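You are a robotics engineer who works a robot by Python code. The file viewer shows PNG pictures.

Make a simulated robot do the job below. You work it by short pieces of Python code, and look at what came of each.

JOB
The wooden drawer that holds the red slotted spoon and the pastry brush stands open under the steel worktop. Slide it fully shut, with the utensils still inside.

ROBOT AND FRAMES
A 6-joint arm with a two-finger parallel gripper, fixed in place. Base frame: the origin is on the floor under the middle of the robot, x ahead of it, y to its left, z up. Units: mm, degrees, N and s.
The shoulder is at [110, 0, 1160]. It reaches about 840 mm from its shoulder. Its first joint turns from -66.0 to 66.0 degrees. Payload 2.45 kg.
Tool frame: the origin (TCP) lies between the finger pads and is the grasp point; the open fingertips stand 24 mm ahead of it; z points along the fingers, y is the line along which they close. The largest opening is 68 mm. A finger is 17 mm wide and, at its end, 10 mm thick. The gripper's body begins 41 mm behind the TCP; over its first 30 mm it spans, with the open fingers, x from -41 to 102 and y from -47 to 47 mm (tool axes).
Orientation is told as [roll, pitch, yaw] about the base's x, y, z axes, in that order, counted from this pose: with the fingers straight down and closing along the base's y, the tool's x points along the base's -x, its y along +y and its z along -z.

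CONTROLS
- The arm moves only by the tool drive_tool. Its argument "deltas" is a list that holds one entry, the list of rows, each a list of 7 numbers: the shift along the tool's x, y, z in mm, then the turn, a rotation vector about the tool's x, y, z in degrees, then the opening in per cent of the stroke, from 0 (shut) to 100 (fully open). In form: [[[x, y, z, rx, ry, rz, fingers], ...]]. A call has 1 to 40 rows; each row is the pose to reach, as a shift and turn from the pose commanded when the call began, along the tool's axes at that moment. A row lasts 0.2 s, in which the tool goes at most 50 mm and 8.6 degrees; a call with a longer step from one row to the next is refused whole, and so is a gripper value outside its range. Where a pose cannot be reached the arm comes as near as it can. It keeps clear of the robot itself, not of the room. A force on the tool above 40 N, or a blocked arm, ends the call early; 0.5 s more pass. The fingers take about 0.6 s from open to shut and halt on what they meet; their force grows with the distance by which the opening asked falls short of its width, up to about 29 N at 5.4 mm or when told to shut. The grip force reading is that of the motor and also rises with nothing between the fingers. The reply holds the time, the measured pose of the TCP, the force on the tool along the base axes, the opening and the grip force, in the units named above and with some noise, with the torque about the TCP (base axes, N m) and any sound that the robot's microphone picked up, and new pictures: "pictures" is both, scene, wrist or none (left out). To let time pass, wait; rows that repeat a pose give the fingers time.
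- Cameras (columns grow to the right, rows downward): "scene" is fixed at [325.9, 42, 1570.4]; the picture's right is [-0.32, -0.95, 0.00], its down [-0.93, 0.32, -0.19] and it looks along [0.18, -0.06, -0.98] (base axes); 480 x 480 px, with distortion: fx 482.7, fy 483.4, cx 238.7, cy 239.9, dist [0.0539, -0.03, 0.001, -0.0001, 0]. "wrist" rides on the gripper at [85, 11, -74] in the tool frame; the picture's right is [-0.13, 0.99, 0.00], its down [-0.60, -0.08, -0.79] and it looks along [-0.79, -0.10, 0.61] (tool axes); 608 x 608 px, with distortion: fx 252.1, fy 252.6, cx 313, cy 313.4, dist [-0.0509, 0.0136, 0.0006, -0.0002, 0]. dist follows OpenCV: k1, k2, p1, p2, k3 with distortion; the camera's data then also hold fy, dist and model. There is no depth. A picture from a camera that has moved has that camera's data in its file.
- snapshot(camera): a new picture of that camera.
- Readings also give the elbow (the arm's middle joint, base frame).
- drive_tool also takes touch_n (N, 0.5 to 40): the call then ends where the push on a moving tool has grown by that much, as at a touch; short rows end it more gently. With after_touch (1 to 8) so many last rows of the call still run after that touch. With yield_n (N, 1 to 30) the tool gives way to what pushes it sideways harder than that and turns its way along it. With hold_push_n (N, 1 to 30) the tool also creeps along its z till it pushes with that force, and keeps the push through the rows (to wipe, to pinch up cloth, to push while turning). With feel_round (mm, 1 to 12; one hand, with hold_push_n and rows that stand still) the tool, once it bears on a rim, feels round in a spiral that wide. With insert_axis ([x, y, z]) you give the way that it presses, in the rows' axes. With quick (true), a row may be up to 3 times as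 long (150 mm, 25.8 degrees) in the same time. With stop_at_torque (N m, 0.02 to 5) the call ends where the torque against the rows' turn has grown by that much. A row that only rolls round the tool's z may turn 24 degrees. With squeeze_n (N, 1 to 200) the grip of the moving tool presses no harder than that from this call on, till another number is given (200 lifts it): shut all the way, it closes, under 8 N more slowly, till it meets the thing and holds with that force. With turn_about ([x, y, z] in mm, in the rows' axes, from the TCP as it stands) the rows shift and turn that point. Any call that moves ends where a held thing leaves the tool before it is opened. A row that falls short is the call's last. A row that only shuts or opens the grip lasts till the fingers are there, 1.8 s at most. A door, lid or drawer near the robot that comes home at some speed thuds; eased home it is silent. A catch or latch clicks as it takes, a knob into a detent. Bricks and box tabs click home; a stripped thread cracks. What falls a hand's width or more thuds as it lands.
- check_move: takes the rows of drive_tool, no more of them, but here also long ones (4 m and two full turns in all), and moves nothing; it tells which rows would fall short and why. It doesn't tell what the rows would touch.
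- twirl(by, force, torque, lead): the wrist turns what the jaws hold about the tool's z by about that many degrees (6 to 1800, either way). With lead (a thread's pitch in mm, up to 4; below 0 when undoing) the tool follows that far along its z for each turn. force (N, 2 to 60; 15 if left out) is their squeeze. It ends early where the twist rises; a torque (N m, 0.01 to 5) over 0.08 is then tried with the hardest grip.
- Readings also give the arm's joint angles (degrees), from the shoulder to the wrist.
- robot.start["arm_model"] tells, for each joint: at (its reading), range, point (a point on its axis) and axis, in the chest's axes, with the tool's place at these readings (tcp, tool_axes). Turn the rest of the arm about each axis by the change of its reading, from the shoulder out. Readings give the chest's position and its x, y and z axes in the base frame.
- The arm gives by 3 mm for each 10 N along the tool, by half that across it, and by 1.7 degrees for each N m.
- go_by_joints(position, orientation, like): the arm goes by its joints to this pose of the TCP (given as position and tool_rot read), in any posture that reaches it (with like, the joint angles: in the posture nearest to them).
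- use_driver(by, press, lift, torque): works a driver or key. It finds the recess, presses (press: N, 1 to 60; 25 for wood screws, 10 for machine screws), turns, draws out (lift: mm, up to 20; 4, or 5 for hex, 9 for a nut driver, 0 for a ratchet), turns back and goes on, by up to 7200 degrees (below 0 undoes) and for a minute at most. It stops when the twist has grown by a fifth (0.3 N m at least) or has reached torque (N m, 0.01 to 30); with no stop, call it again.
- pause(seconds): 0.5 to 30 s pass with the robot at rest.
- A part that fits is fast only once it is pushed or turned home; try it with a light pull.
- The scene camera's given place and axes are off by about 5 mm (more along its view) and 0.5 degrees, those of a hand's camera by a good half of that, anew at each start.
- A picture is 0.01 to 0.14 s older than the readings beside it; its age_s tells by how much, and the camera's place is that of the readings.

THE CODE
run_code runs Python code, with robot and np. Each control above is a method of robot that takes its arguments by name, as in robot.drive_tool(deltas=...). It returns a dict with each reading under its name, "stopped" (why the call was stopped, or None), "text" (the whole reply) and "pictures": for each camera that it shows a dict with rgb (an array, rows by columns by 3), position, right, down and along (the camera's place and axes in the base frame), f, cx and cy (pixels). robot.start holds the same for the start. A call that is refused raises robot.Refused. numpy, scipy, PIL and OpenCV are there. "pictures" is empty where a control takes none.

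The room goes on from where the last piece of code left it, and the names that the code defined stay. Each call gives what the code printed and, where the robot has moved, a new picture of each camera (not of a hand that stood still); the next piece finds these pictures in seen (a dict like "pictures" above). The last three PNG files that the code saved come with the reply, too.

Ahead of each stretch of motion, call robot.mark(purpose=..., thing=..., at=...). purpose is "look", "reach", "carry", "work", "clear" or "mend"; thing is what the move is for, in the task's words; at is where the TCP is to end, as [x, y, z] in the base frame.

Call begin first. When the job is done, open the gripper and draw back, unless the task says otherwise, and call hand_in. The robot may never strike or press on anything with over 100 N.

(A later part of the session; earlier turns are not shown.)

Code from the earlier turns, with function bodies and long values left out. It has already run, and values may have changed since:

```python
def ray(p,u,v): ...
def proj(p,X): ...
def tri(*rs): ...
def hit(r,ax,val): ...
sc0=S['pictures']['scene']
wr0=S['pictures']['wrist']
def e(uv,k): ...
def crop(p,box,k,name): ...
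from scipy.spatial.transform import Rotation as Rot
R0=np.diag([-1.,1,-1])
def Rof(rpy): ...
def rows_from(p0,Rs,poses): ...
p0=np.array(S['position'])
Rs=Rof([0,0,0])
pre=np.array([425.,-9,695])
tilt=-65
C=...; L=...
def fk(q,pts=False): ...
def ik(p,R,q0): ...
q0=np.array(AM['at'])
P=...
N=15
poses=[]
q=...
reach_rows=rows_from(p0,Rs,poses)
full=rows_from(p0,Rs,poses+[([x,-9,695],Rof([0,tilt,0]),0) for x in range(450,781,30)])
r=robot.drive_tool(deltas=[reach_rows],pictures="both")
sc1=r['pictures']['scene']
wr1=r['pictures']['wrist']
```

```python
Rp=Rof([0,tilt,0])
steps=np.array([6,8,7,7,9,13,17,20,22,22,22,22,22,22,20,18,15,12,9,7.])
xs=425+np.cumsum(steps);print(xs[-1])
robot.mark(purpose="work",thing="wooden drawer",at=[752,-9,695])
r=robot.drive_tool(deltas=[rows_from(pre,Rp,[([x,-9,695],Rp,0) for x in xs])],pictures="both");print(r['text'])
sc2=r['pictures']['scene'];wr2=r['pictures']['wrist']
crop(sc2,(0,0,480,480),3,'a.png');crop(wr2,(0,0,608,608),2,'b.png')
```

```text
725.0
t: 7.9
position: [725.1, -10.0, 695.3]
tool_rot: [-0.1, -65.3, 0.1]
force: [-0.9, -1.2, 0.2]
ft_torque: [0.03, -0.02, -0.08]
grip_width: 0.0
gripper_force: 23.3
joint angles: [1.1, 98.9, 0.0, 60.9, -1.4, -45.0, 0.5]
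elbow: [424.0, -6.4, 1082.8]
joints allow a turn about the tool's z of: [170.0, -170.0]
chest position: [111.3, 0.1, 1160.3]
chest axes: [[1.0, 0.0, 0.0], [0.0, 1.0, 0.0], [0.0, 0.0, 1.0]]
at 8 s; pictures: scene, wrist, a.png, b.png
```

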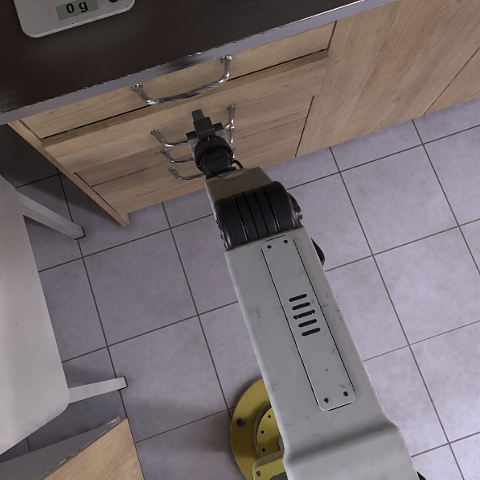

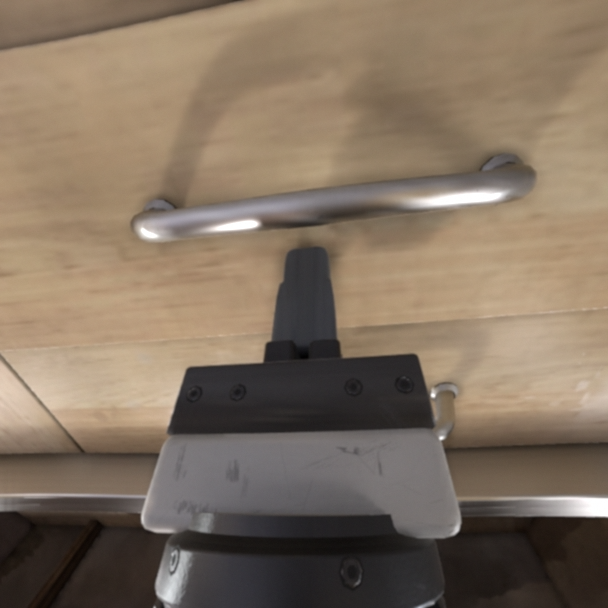

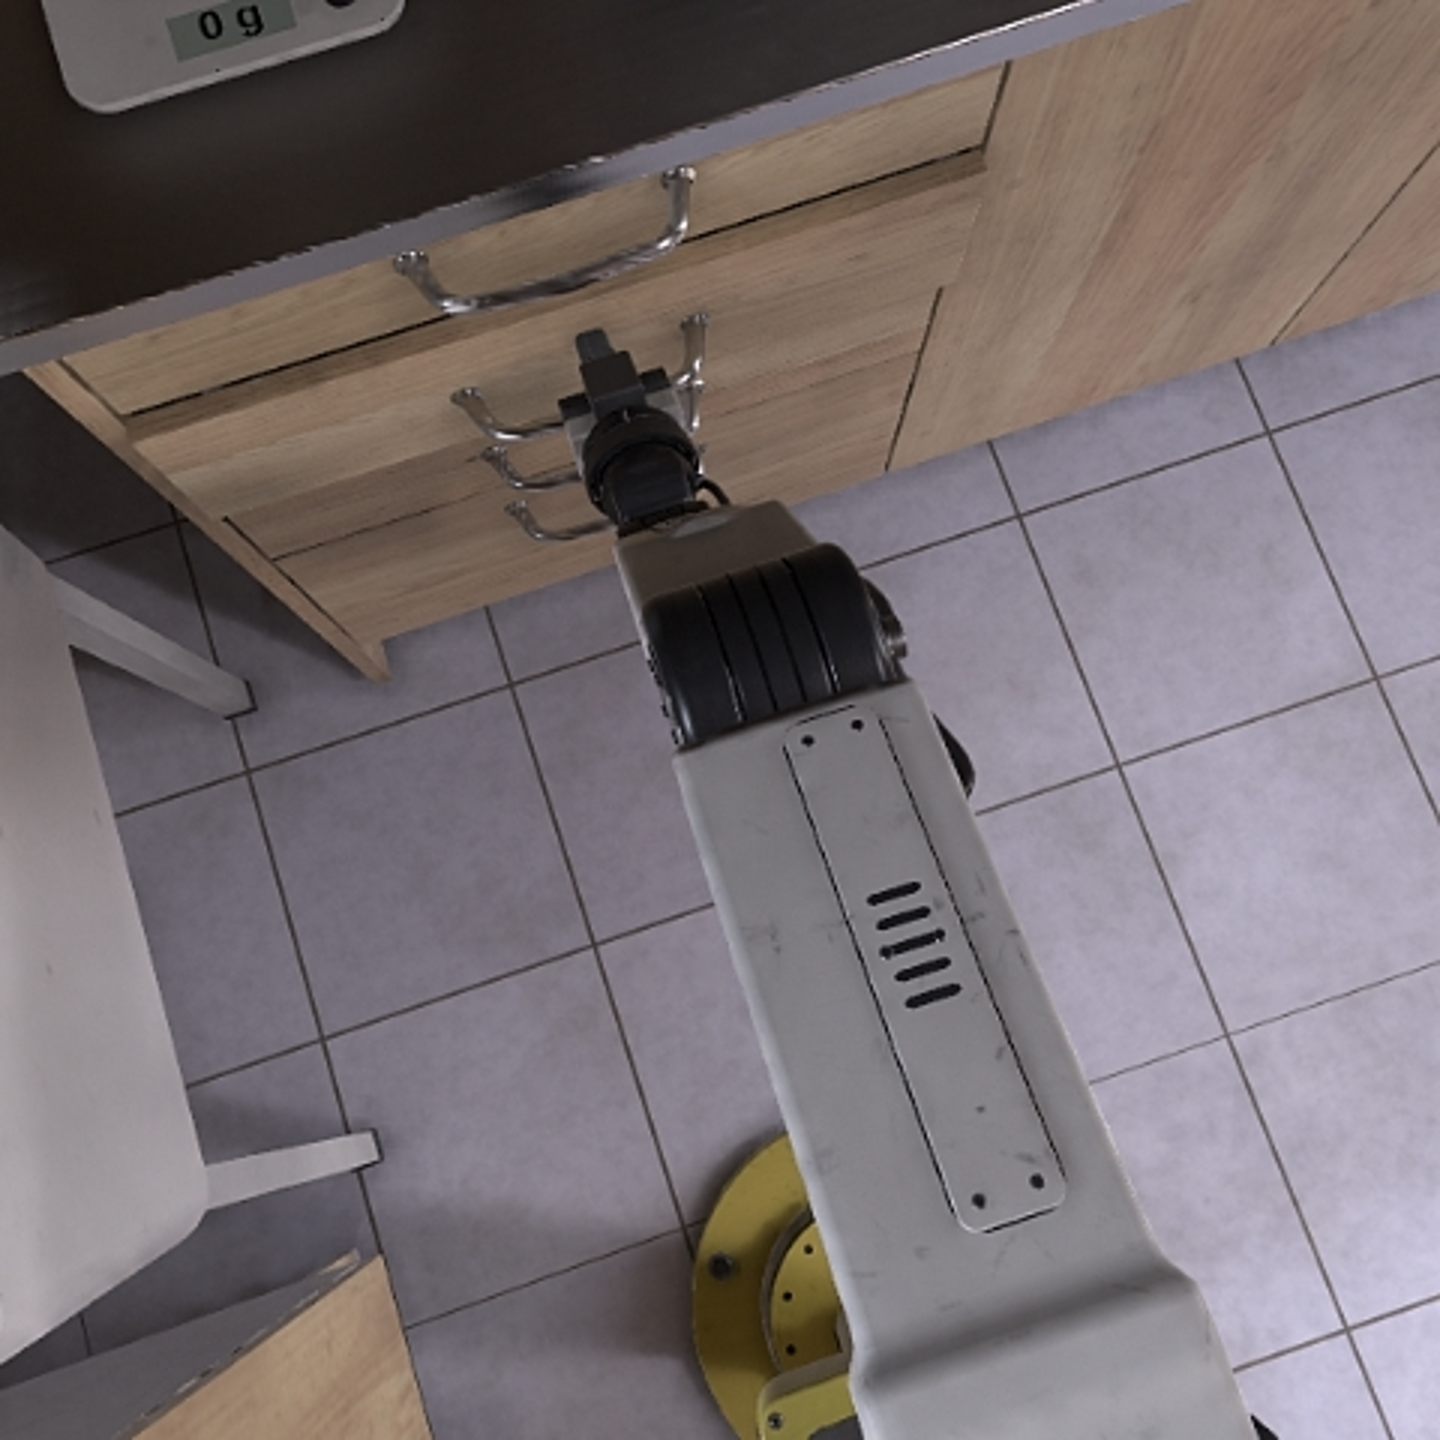

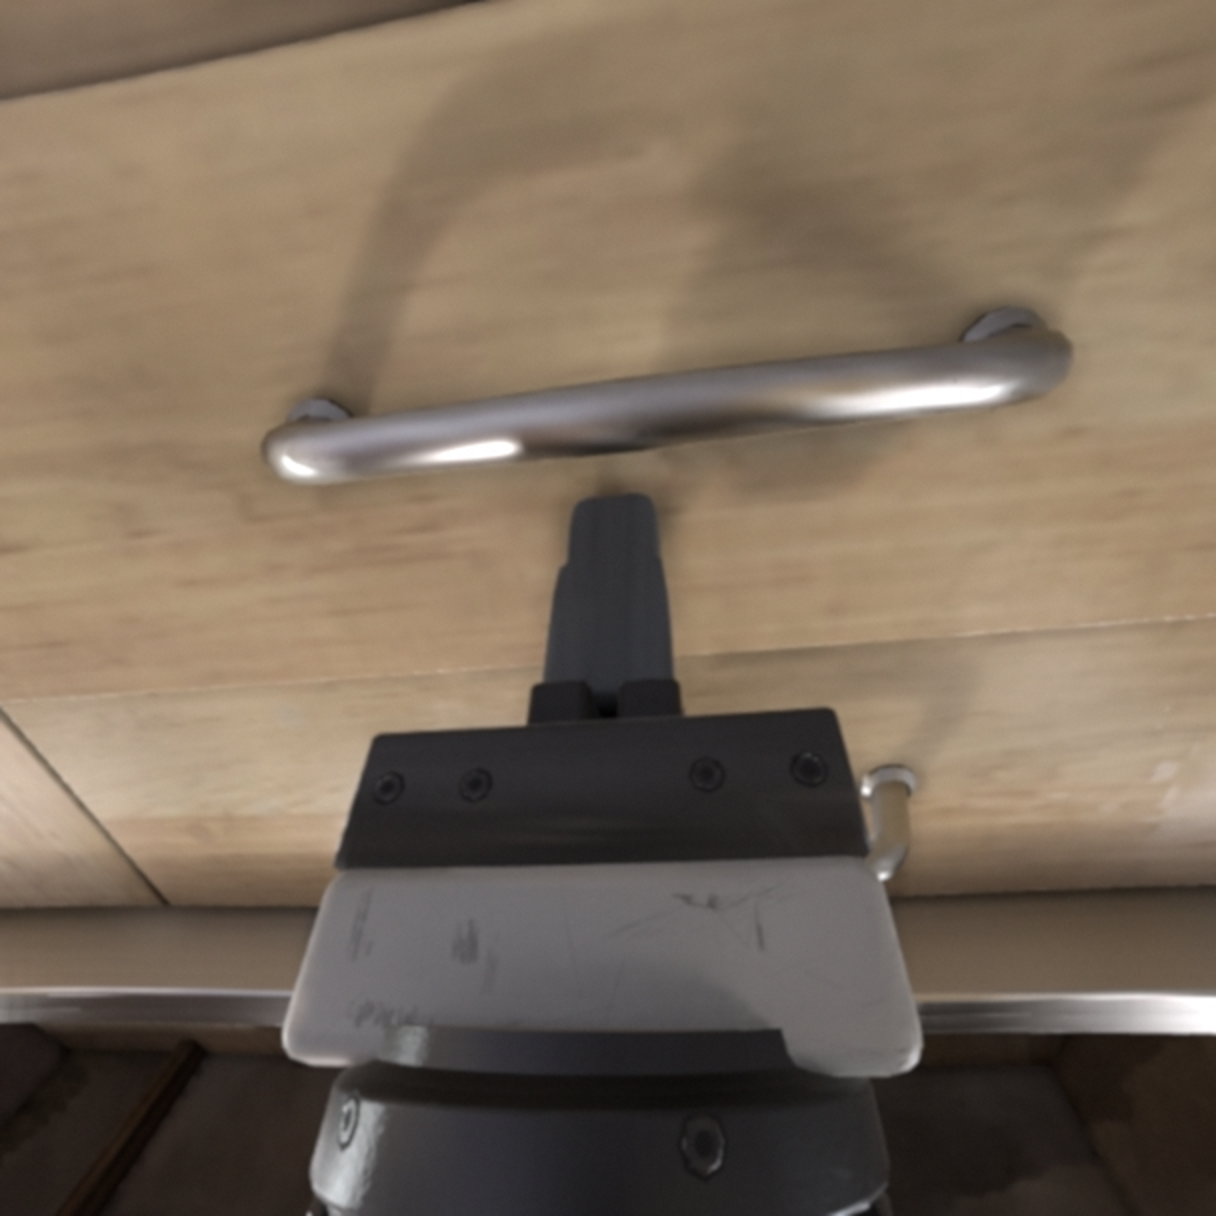

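```python
cur=np.array([725.,-9,695])
xs=725+np.cumsum([5,5,4,4,3,3,3,2,2,2,2,2])
robot.mark(purpose="work",thing="wooden drawer",at=[749,-9,695])
r=robot.drive_tool(deltas=[rows_from(cur,Rp,[([x,-9,695],Rp,0) for x in xs])],touch_n=14,pictures="both");print(r['text'])
sc3=r['pictures']['scene'];wr3=r['pictures']['wrist']
crop(sc3,(0,0,360,240),4,'a.png');crop(wr3,(0,0,608,608),2,'b.png')
```

```text
t: 9.8
position: [742.5, -8.2, 694.7]
tool_rot: [-0.2, -65.3, 0.2]
force: [-0.4, -0.2, 0.9]
ft_torque: [0.02, 0.0, 0.01]
grip_width: 0.0
gripper_force: 22.3
joint angles: [1.0, 101.2, 0.0, 54.6, -1.3, -41.0, 0.5]
elbow: [416.0, -3.6, 1073.7]
joints allow a turn about the tool's z of: [170.0, -170.0]
chest position: [111.3, 0.1, 1160.3]
chest axes: [[1.0, 0.0, 0.0], [0.0, 1.0, 0.0], [0.0, 0.0, 1.0]]
heard: click
stopped in row 7: the force on the tool changed by as much as was asked; the commanded pose now lies on the row's line, as far along as the tool got
at 10 s; pictures: scene, wrist, a.png, b.png
```

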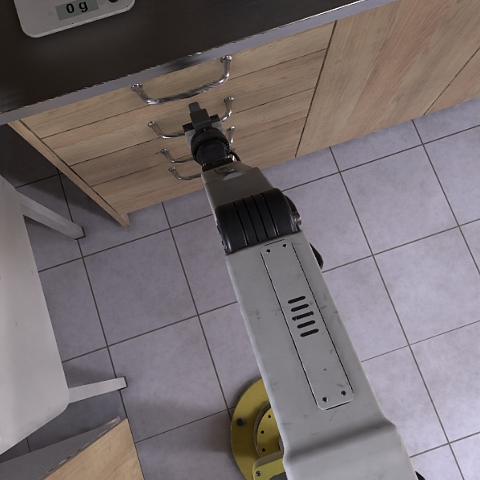

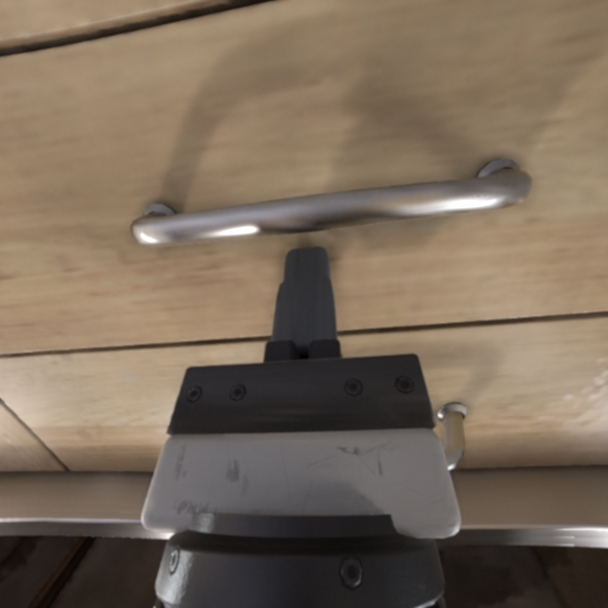

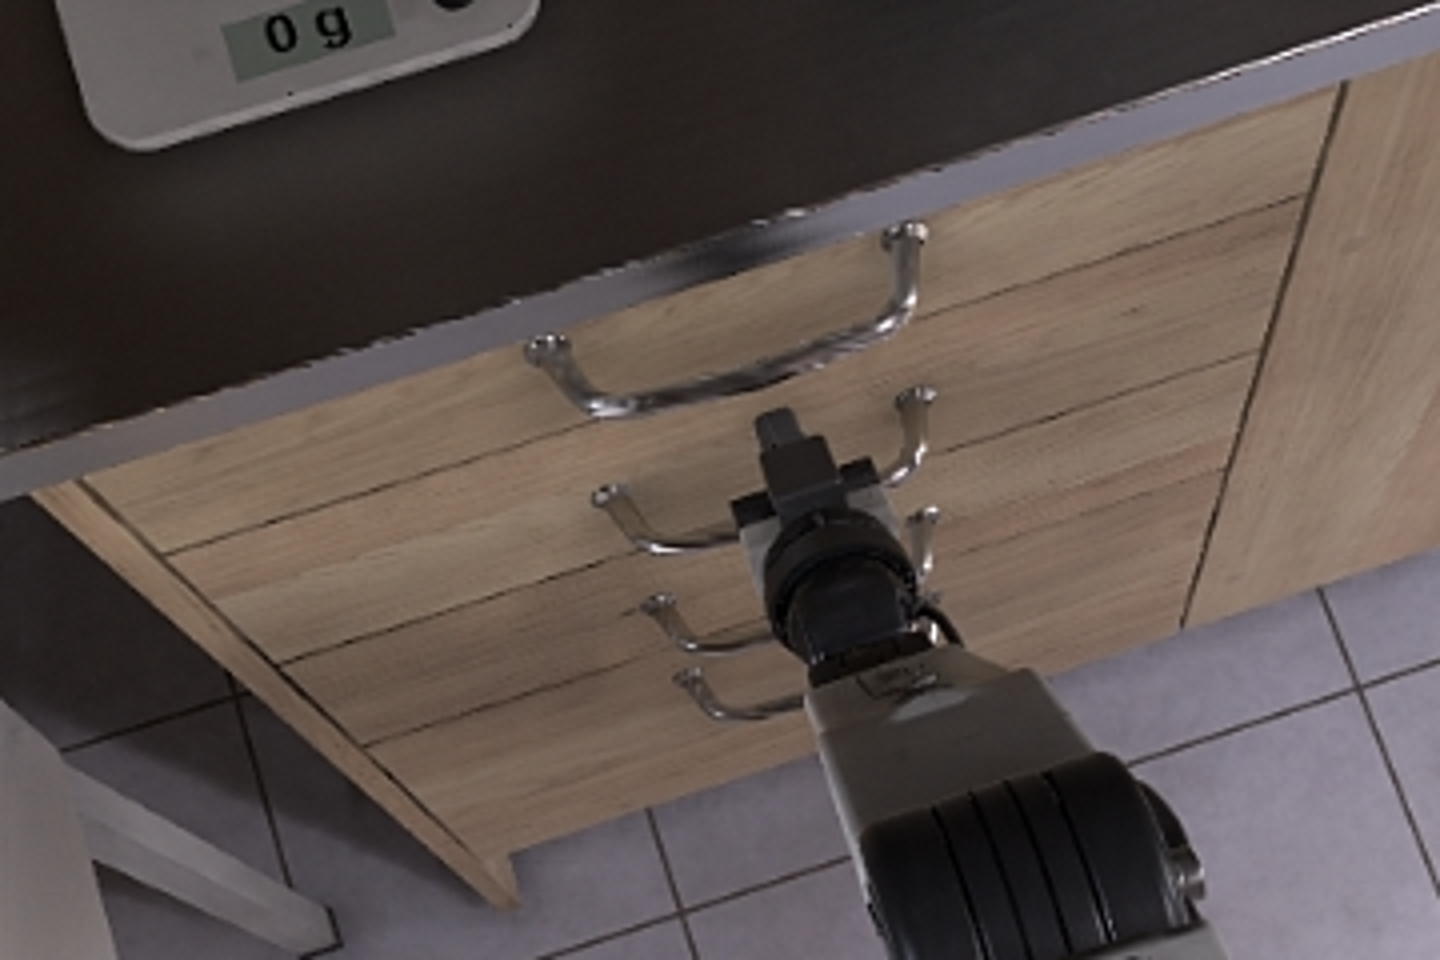

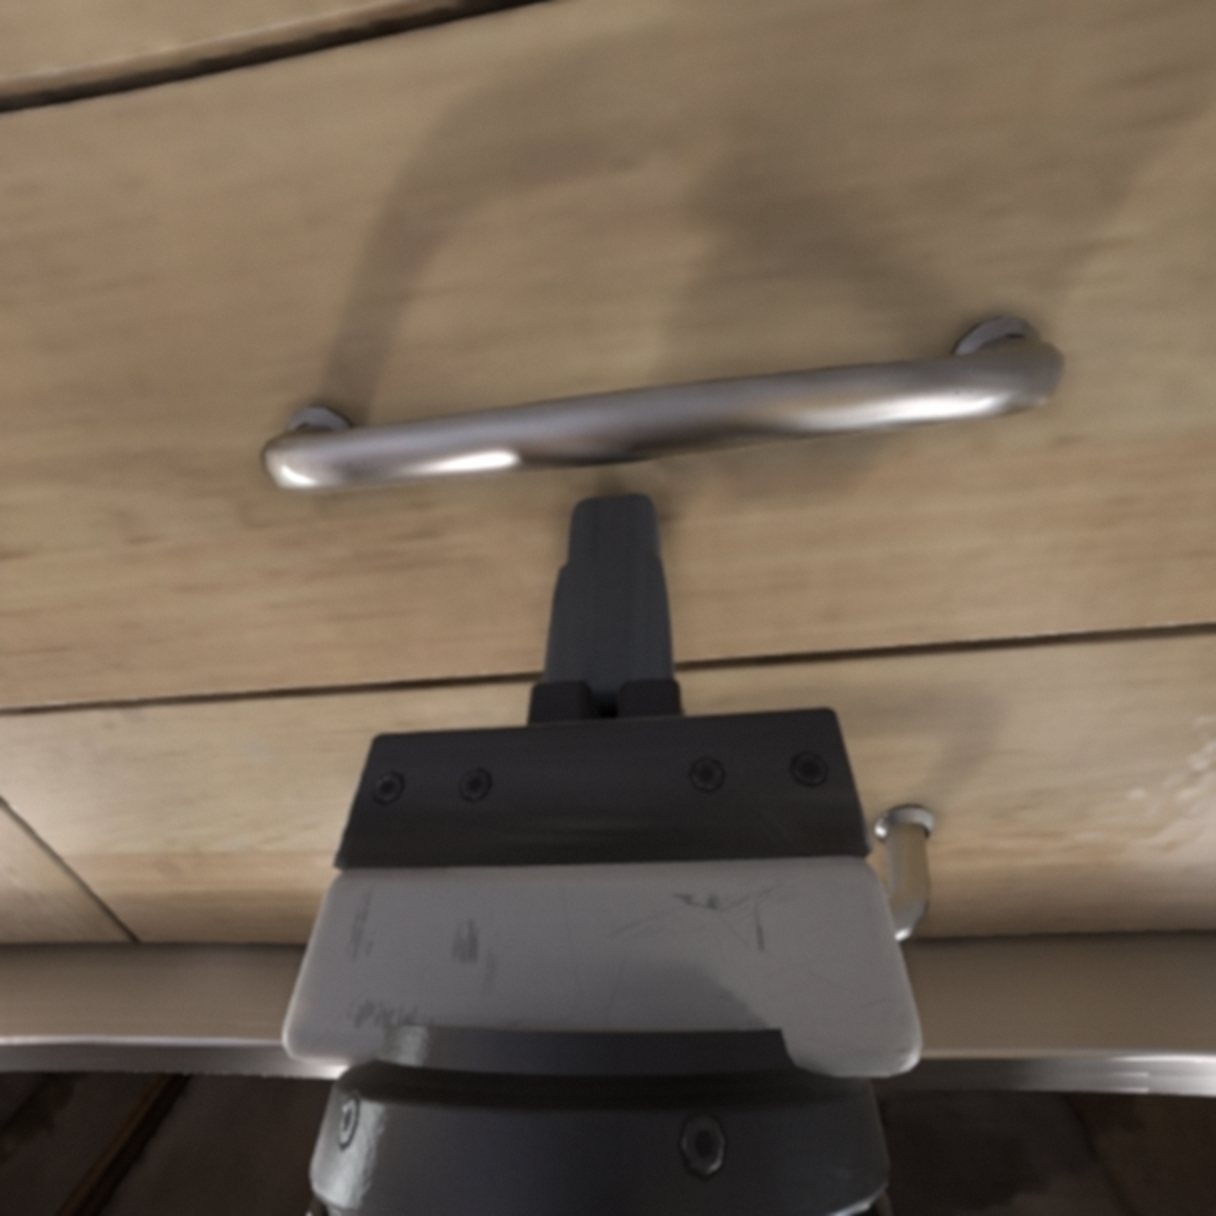

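```python
cur=np.array(r['position']);end=cur+[-130,0,35]
poses=[]
for i in range(1,8):
    t=i/7;s=t*t*(3-2*t);poses.append((cur+(end-cur)*s,Rp,min(100,max(0,(i-1)*25))))
robot.mark(purpose="clear",thing="wooden drawer",at=end.tolist())
r=robot.drive_tool(deltas=[rows_from(cur,Rp,poses)],pictures="both");print(r['text'])
crop(r['pictures']['scene'],(0,0,360,240),4,'a.png')
```

```text
t: 11.7
position: [610.2, -10.2, 729.4]
tool_rot: [-0.2, -65.1, 0.1]
force: [0.1, -0.5, -0.9]
ft_torque: [-0.01, -0.01, 0.02]
grip_width: 67.7
gripper_force: 0.0
joint angles: [1.6, 87.0, 0.0, 94.0, -1.6, -66.2, -0.1]
elbow: [427.7, -8.3, 1148.3]
joints allow a turn about the tool's z of: [170.0, -170.0]
chest position: [111.3, 0.1, 1160.3]
chest axes: [[1.0, 0.0, 0.0], [0.0, 1.0, 0.0], [0.0, 0.0, 1.0]]
at 12 s; pictures: scene, wrist, a.png
```

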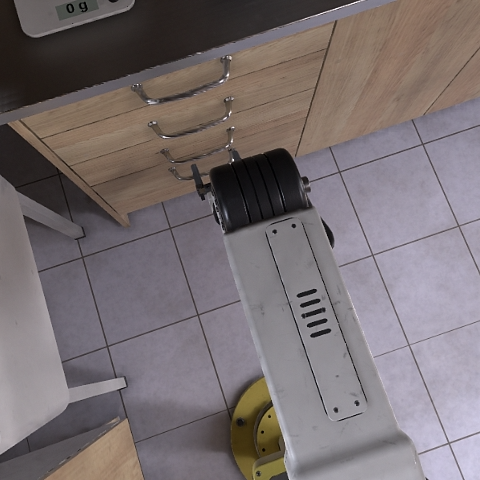

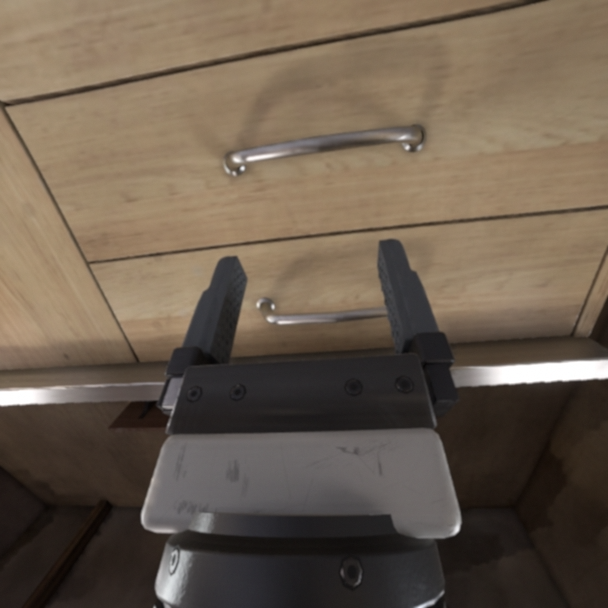

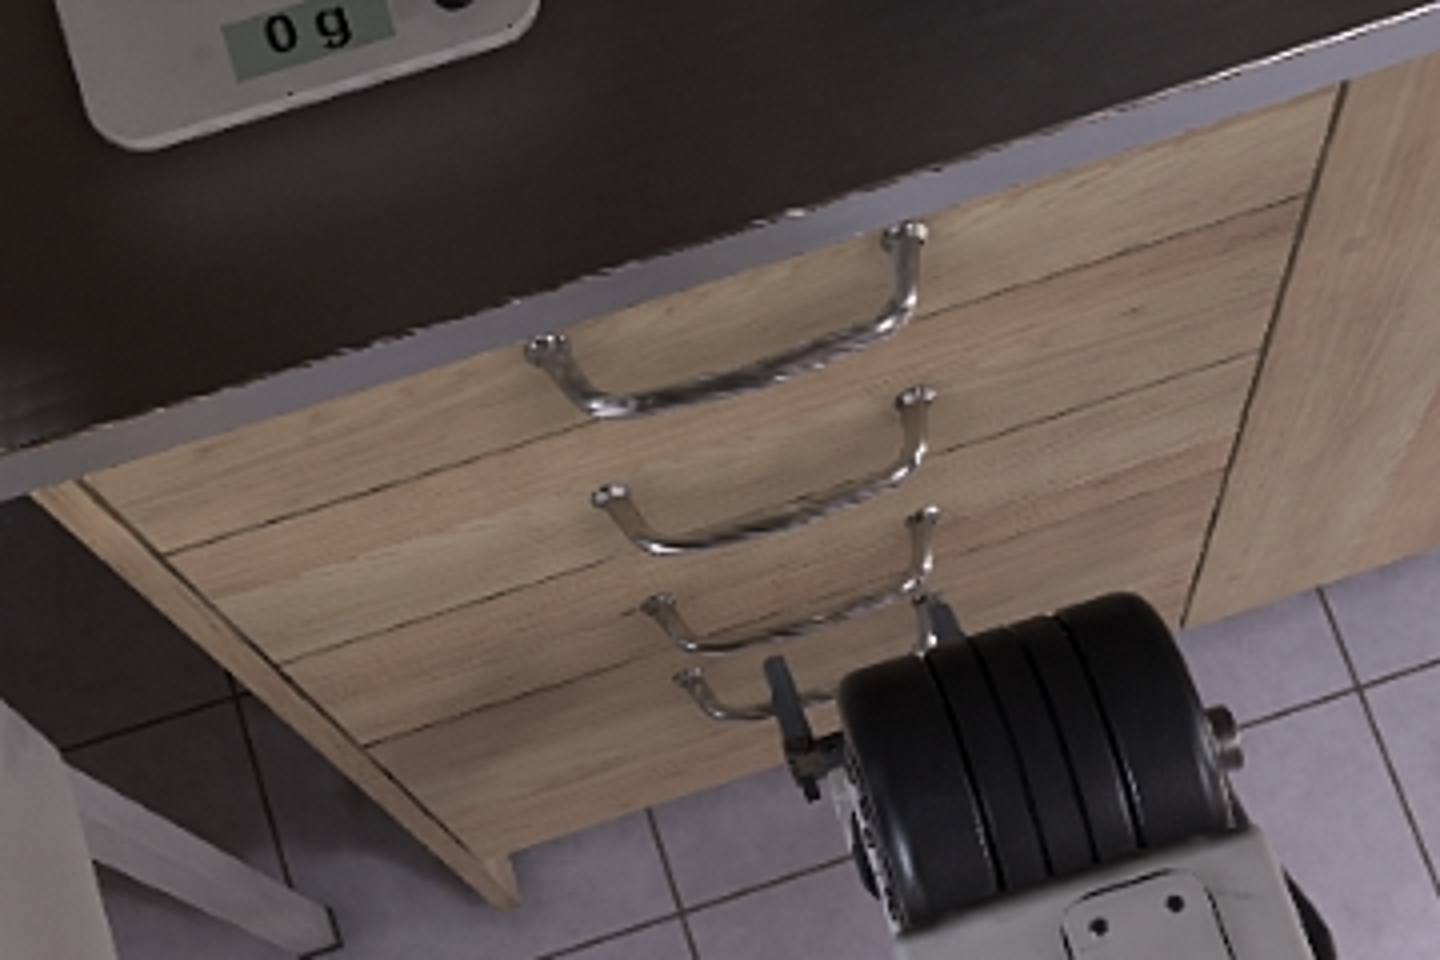

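Request:
hand_in()

```text
Handed in.
```

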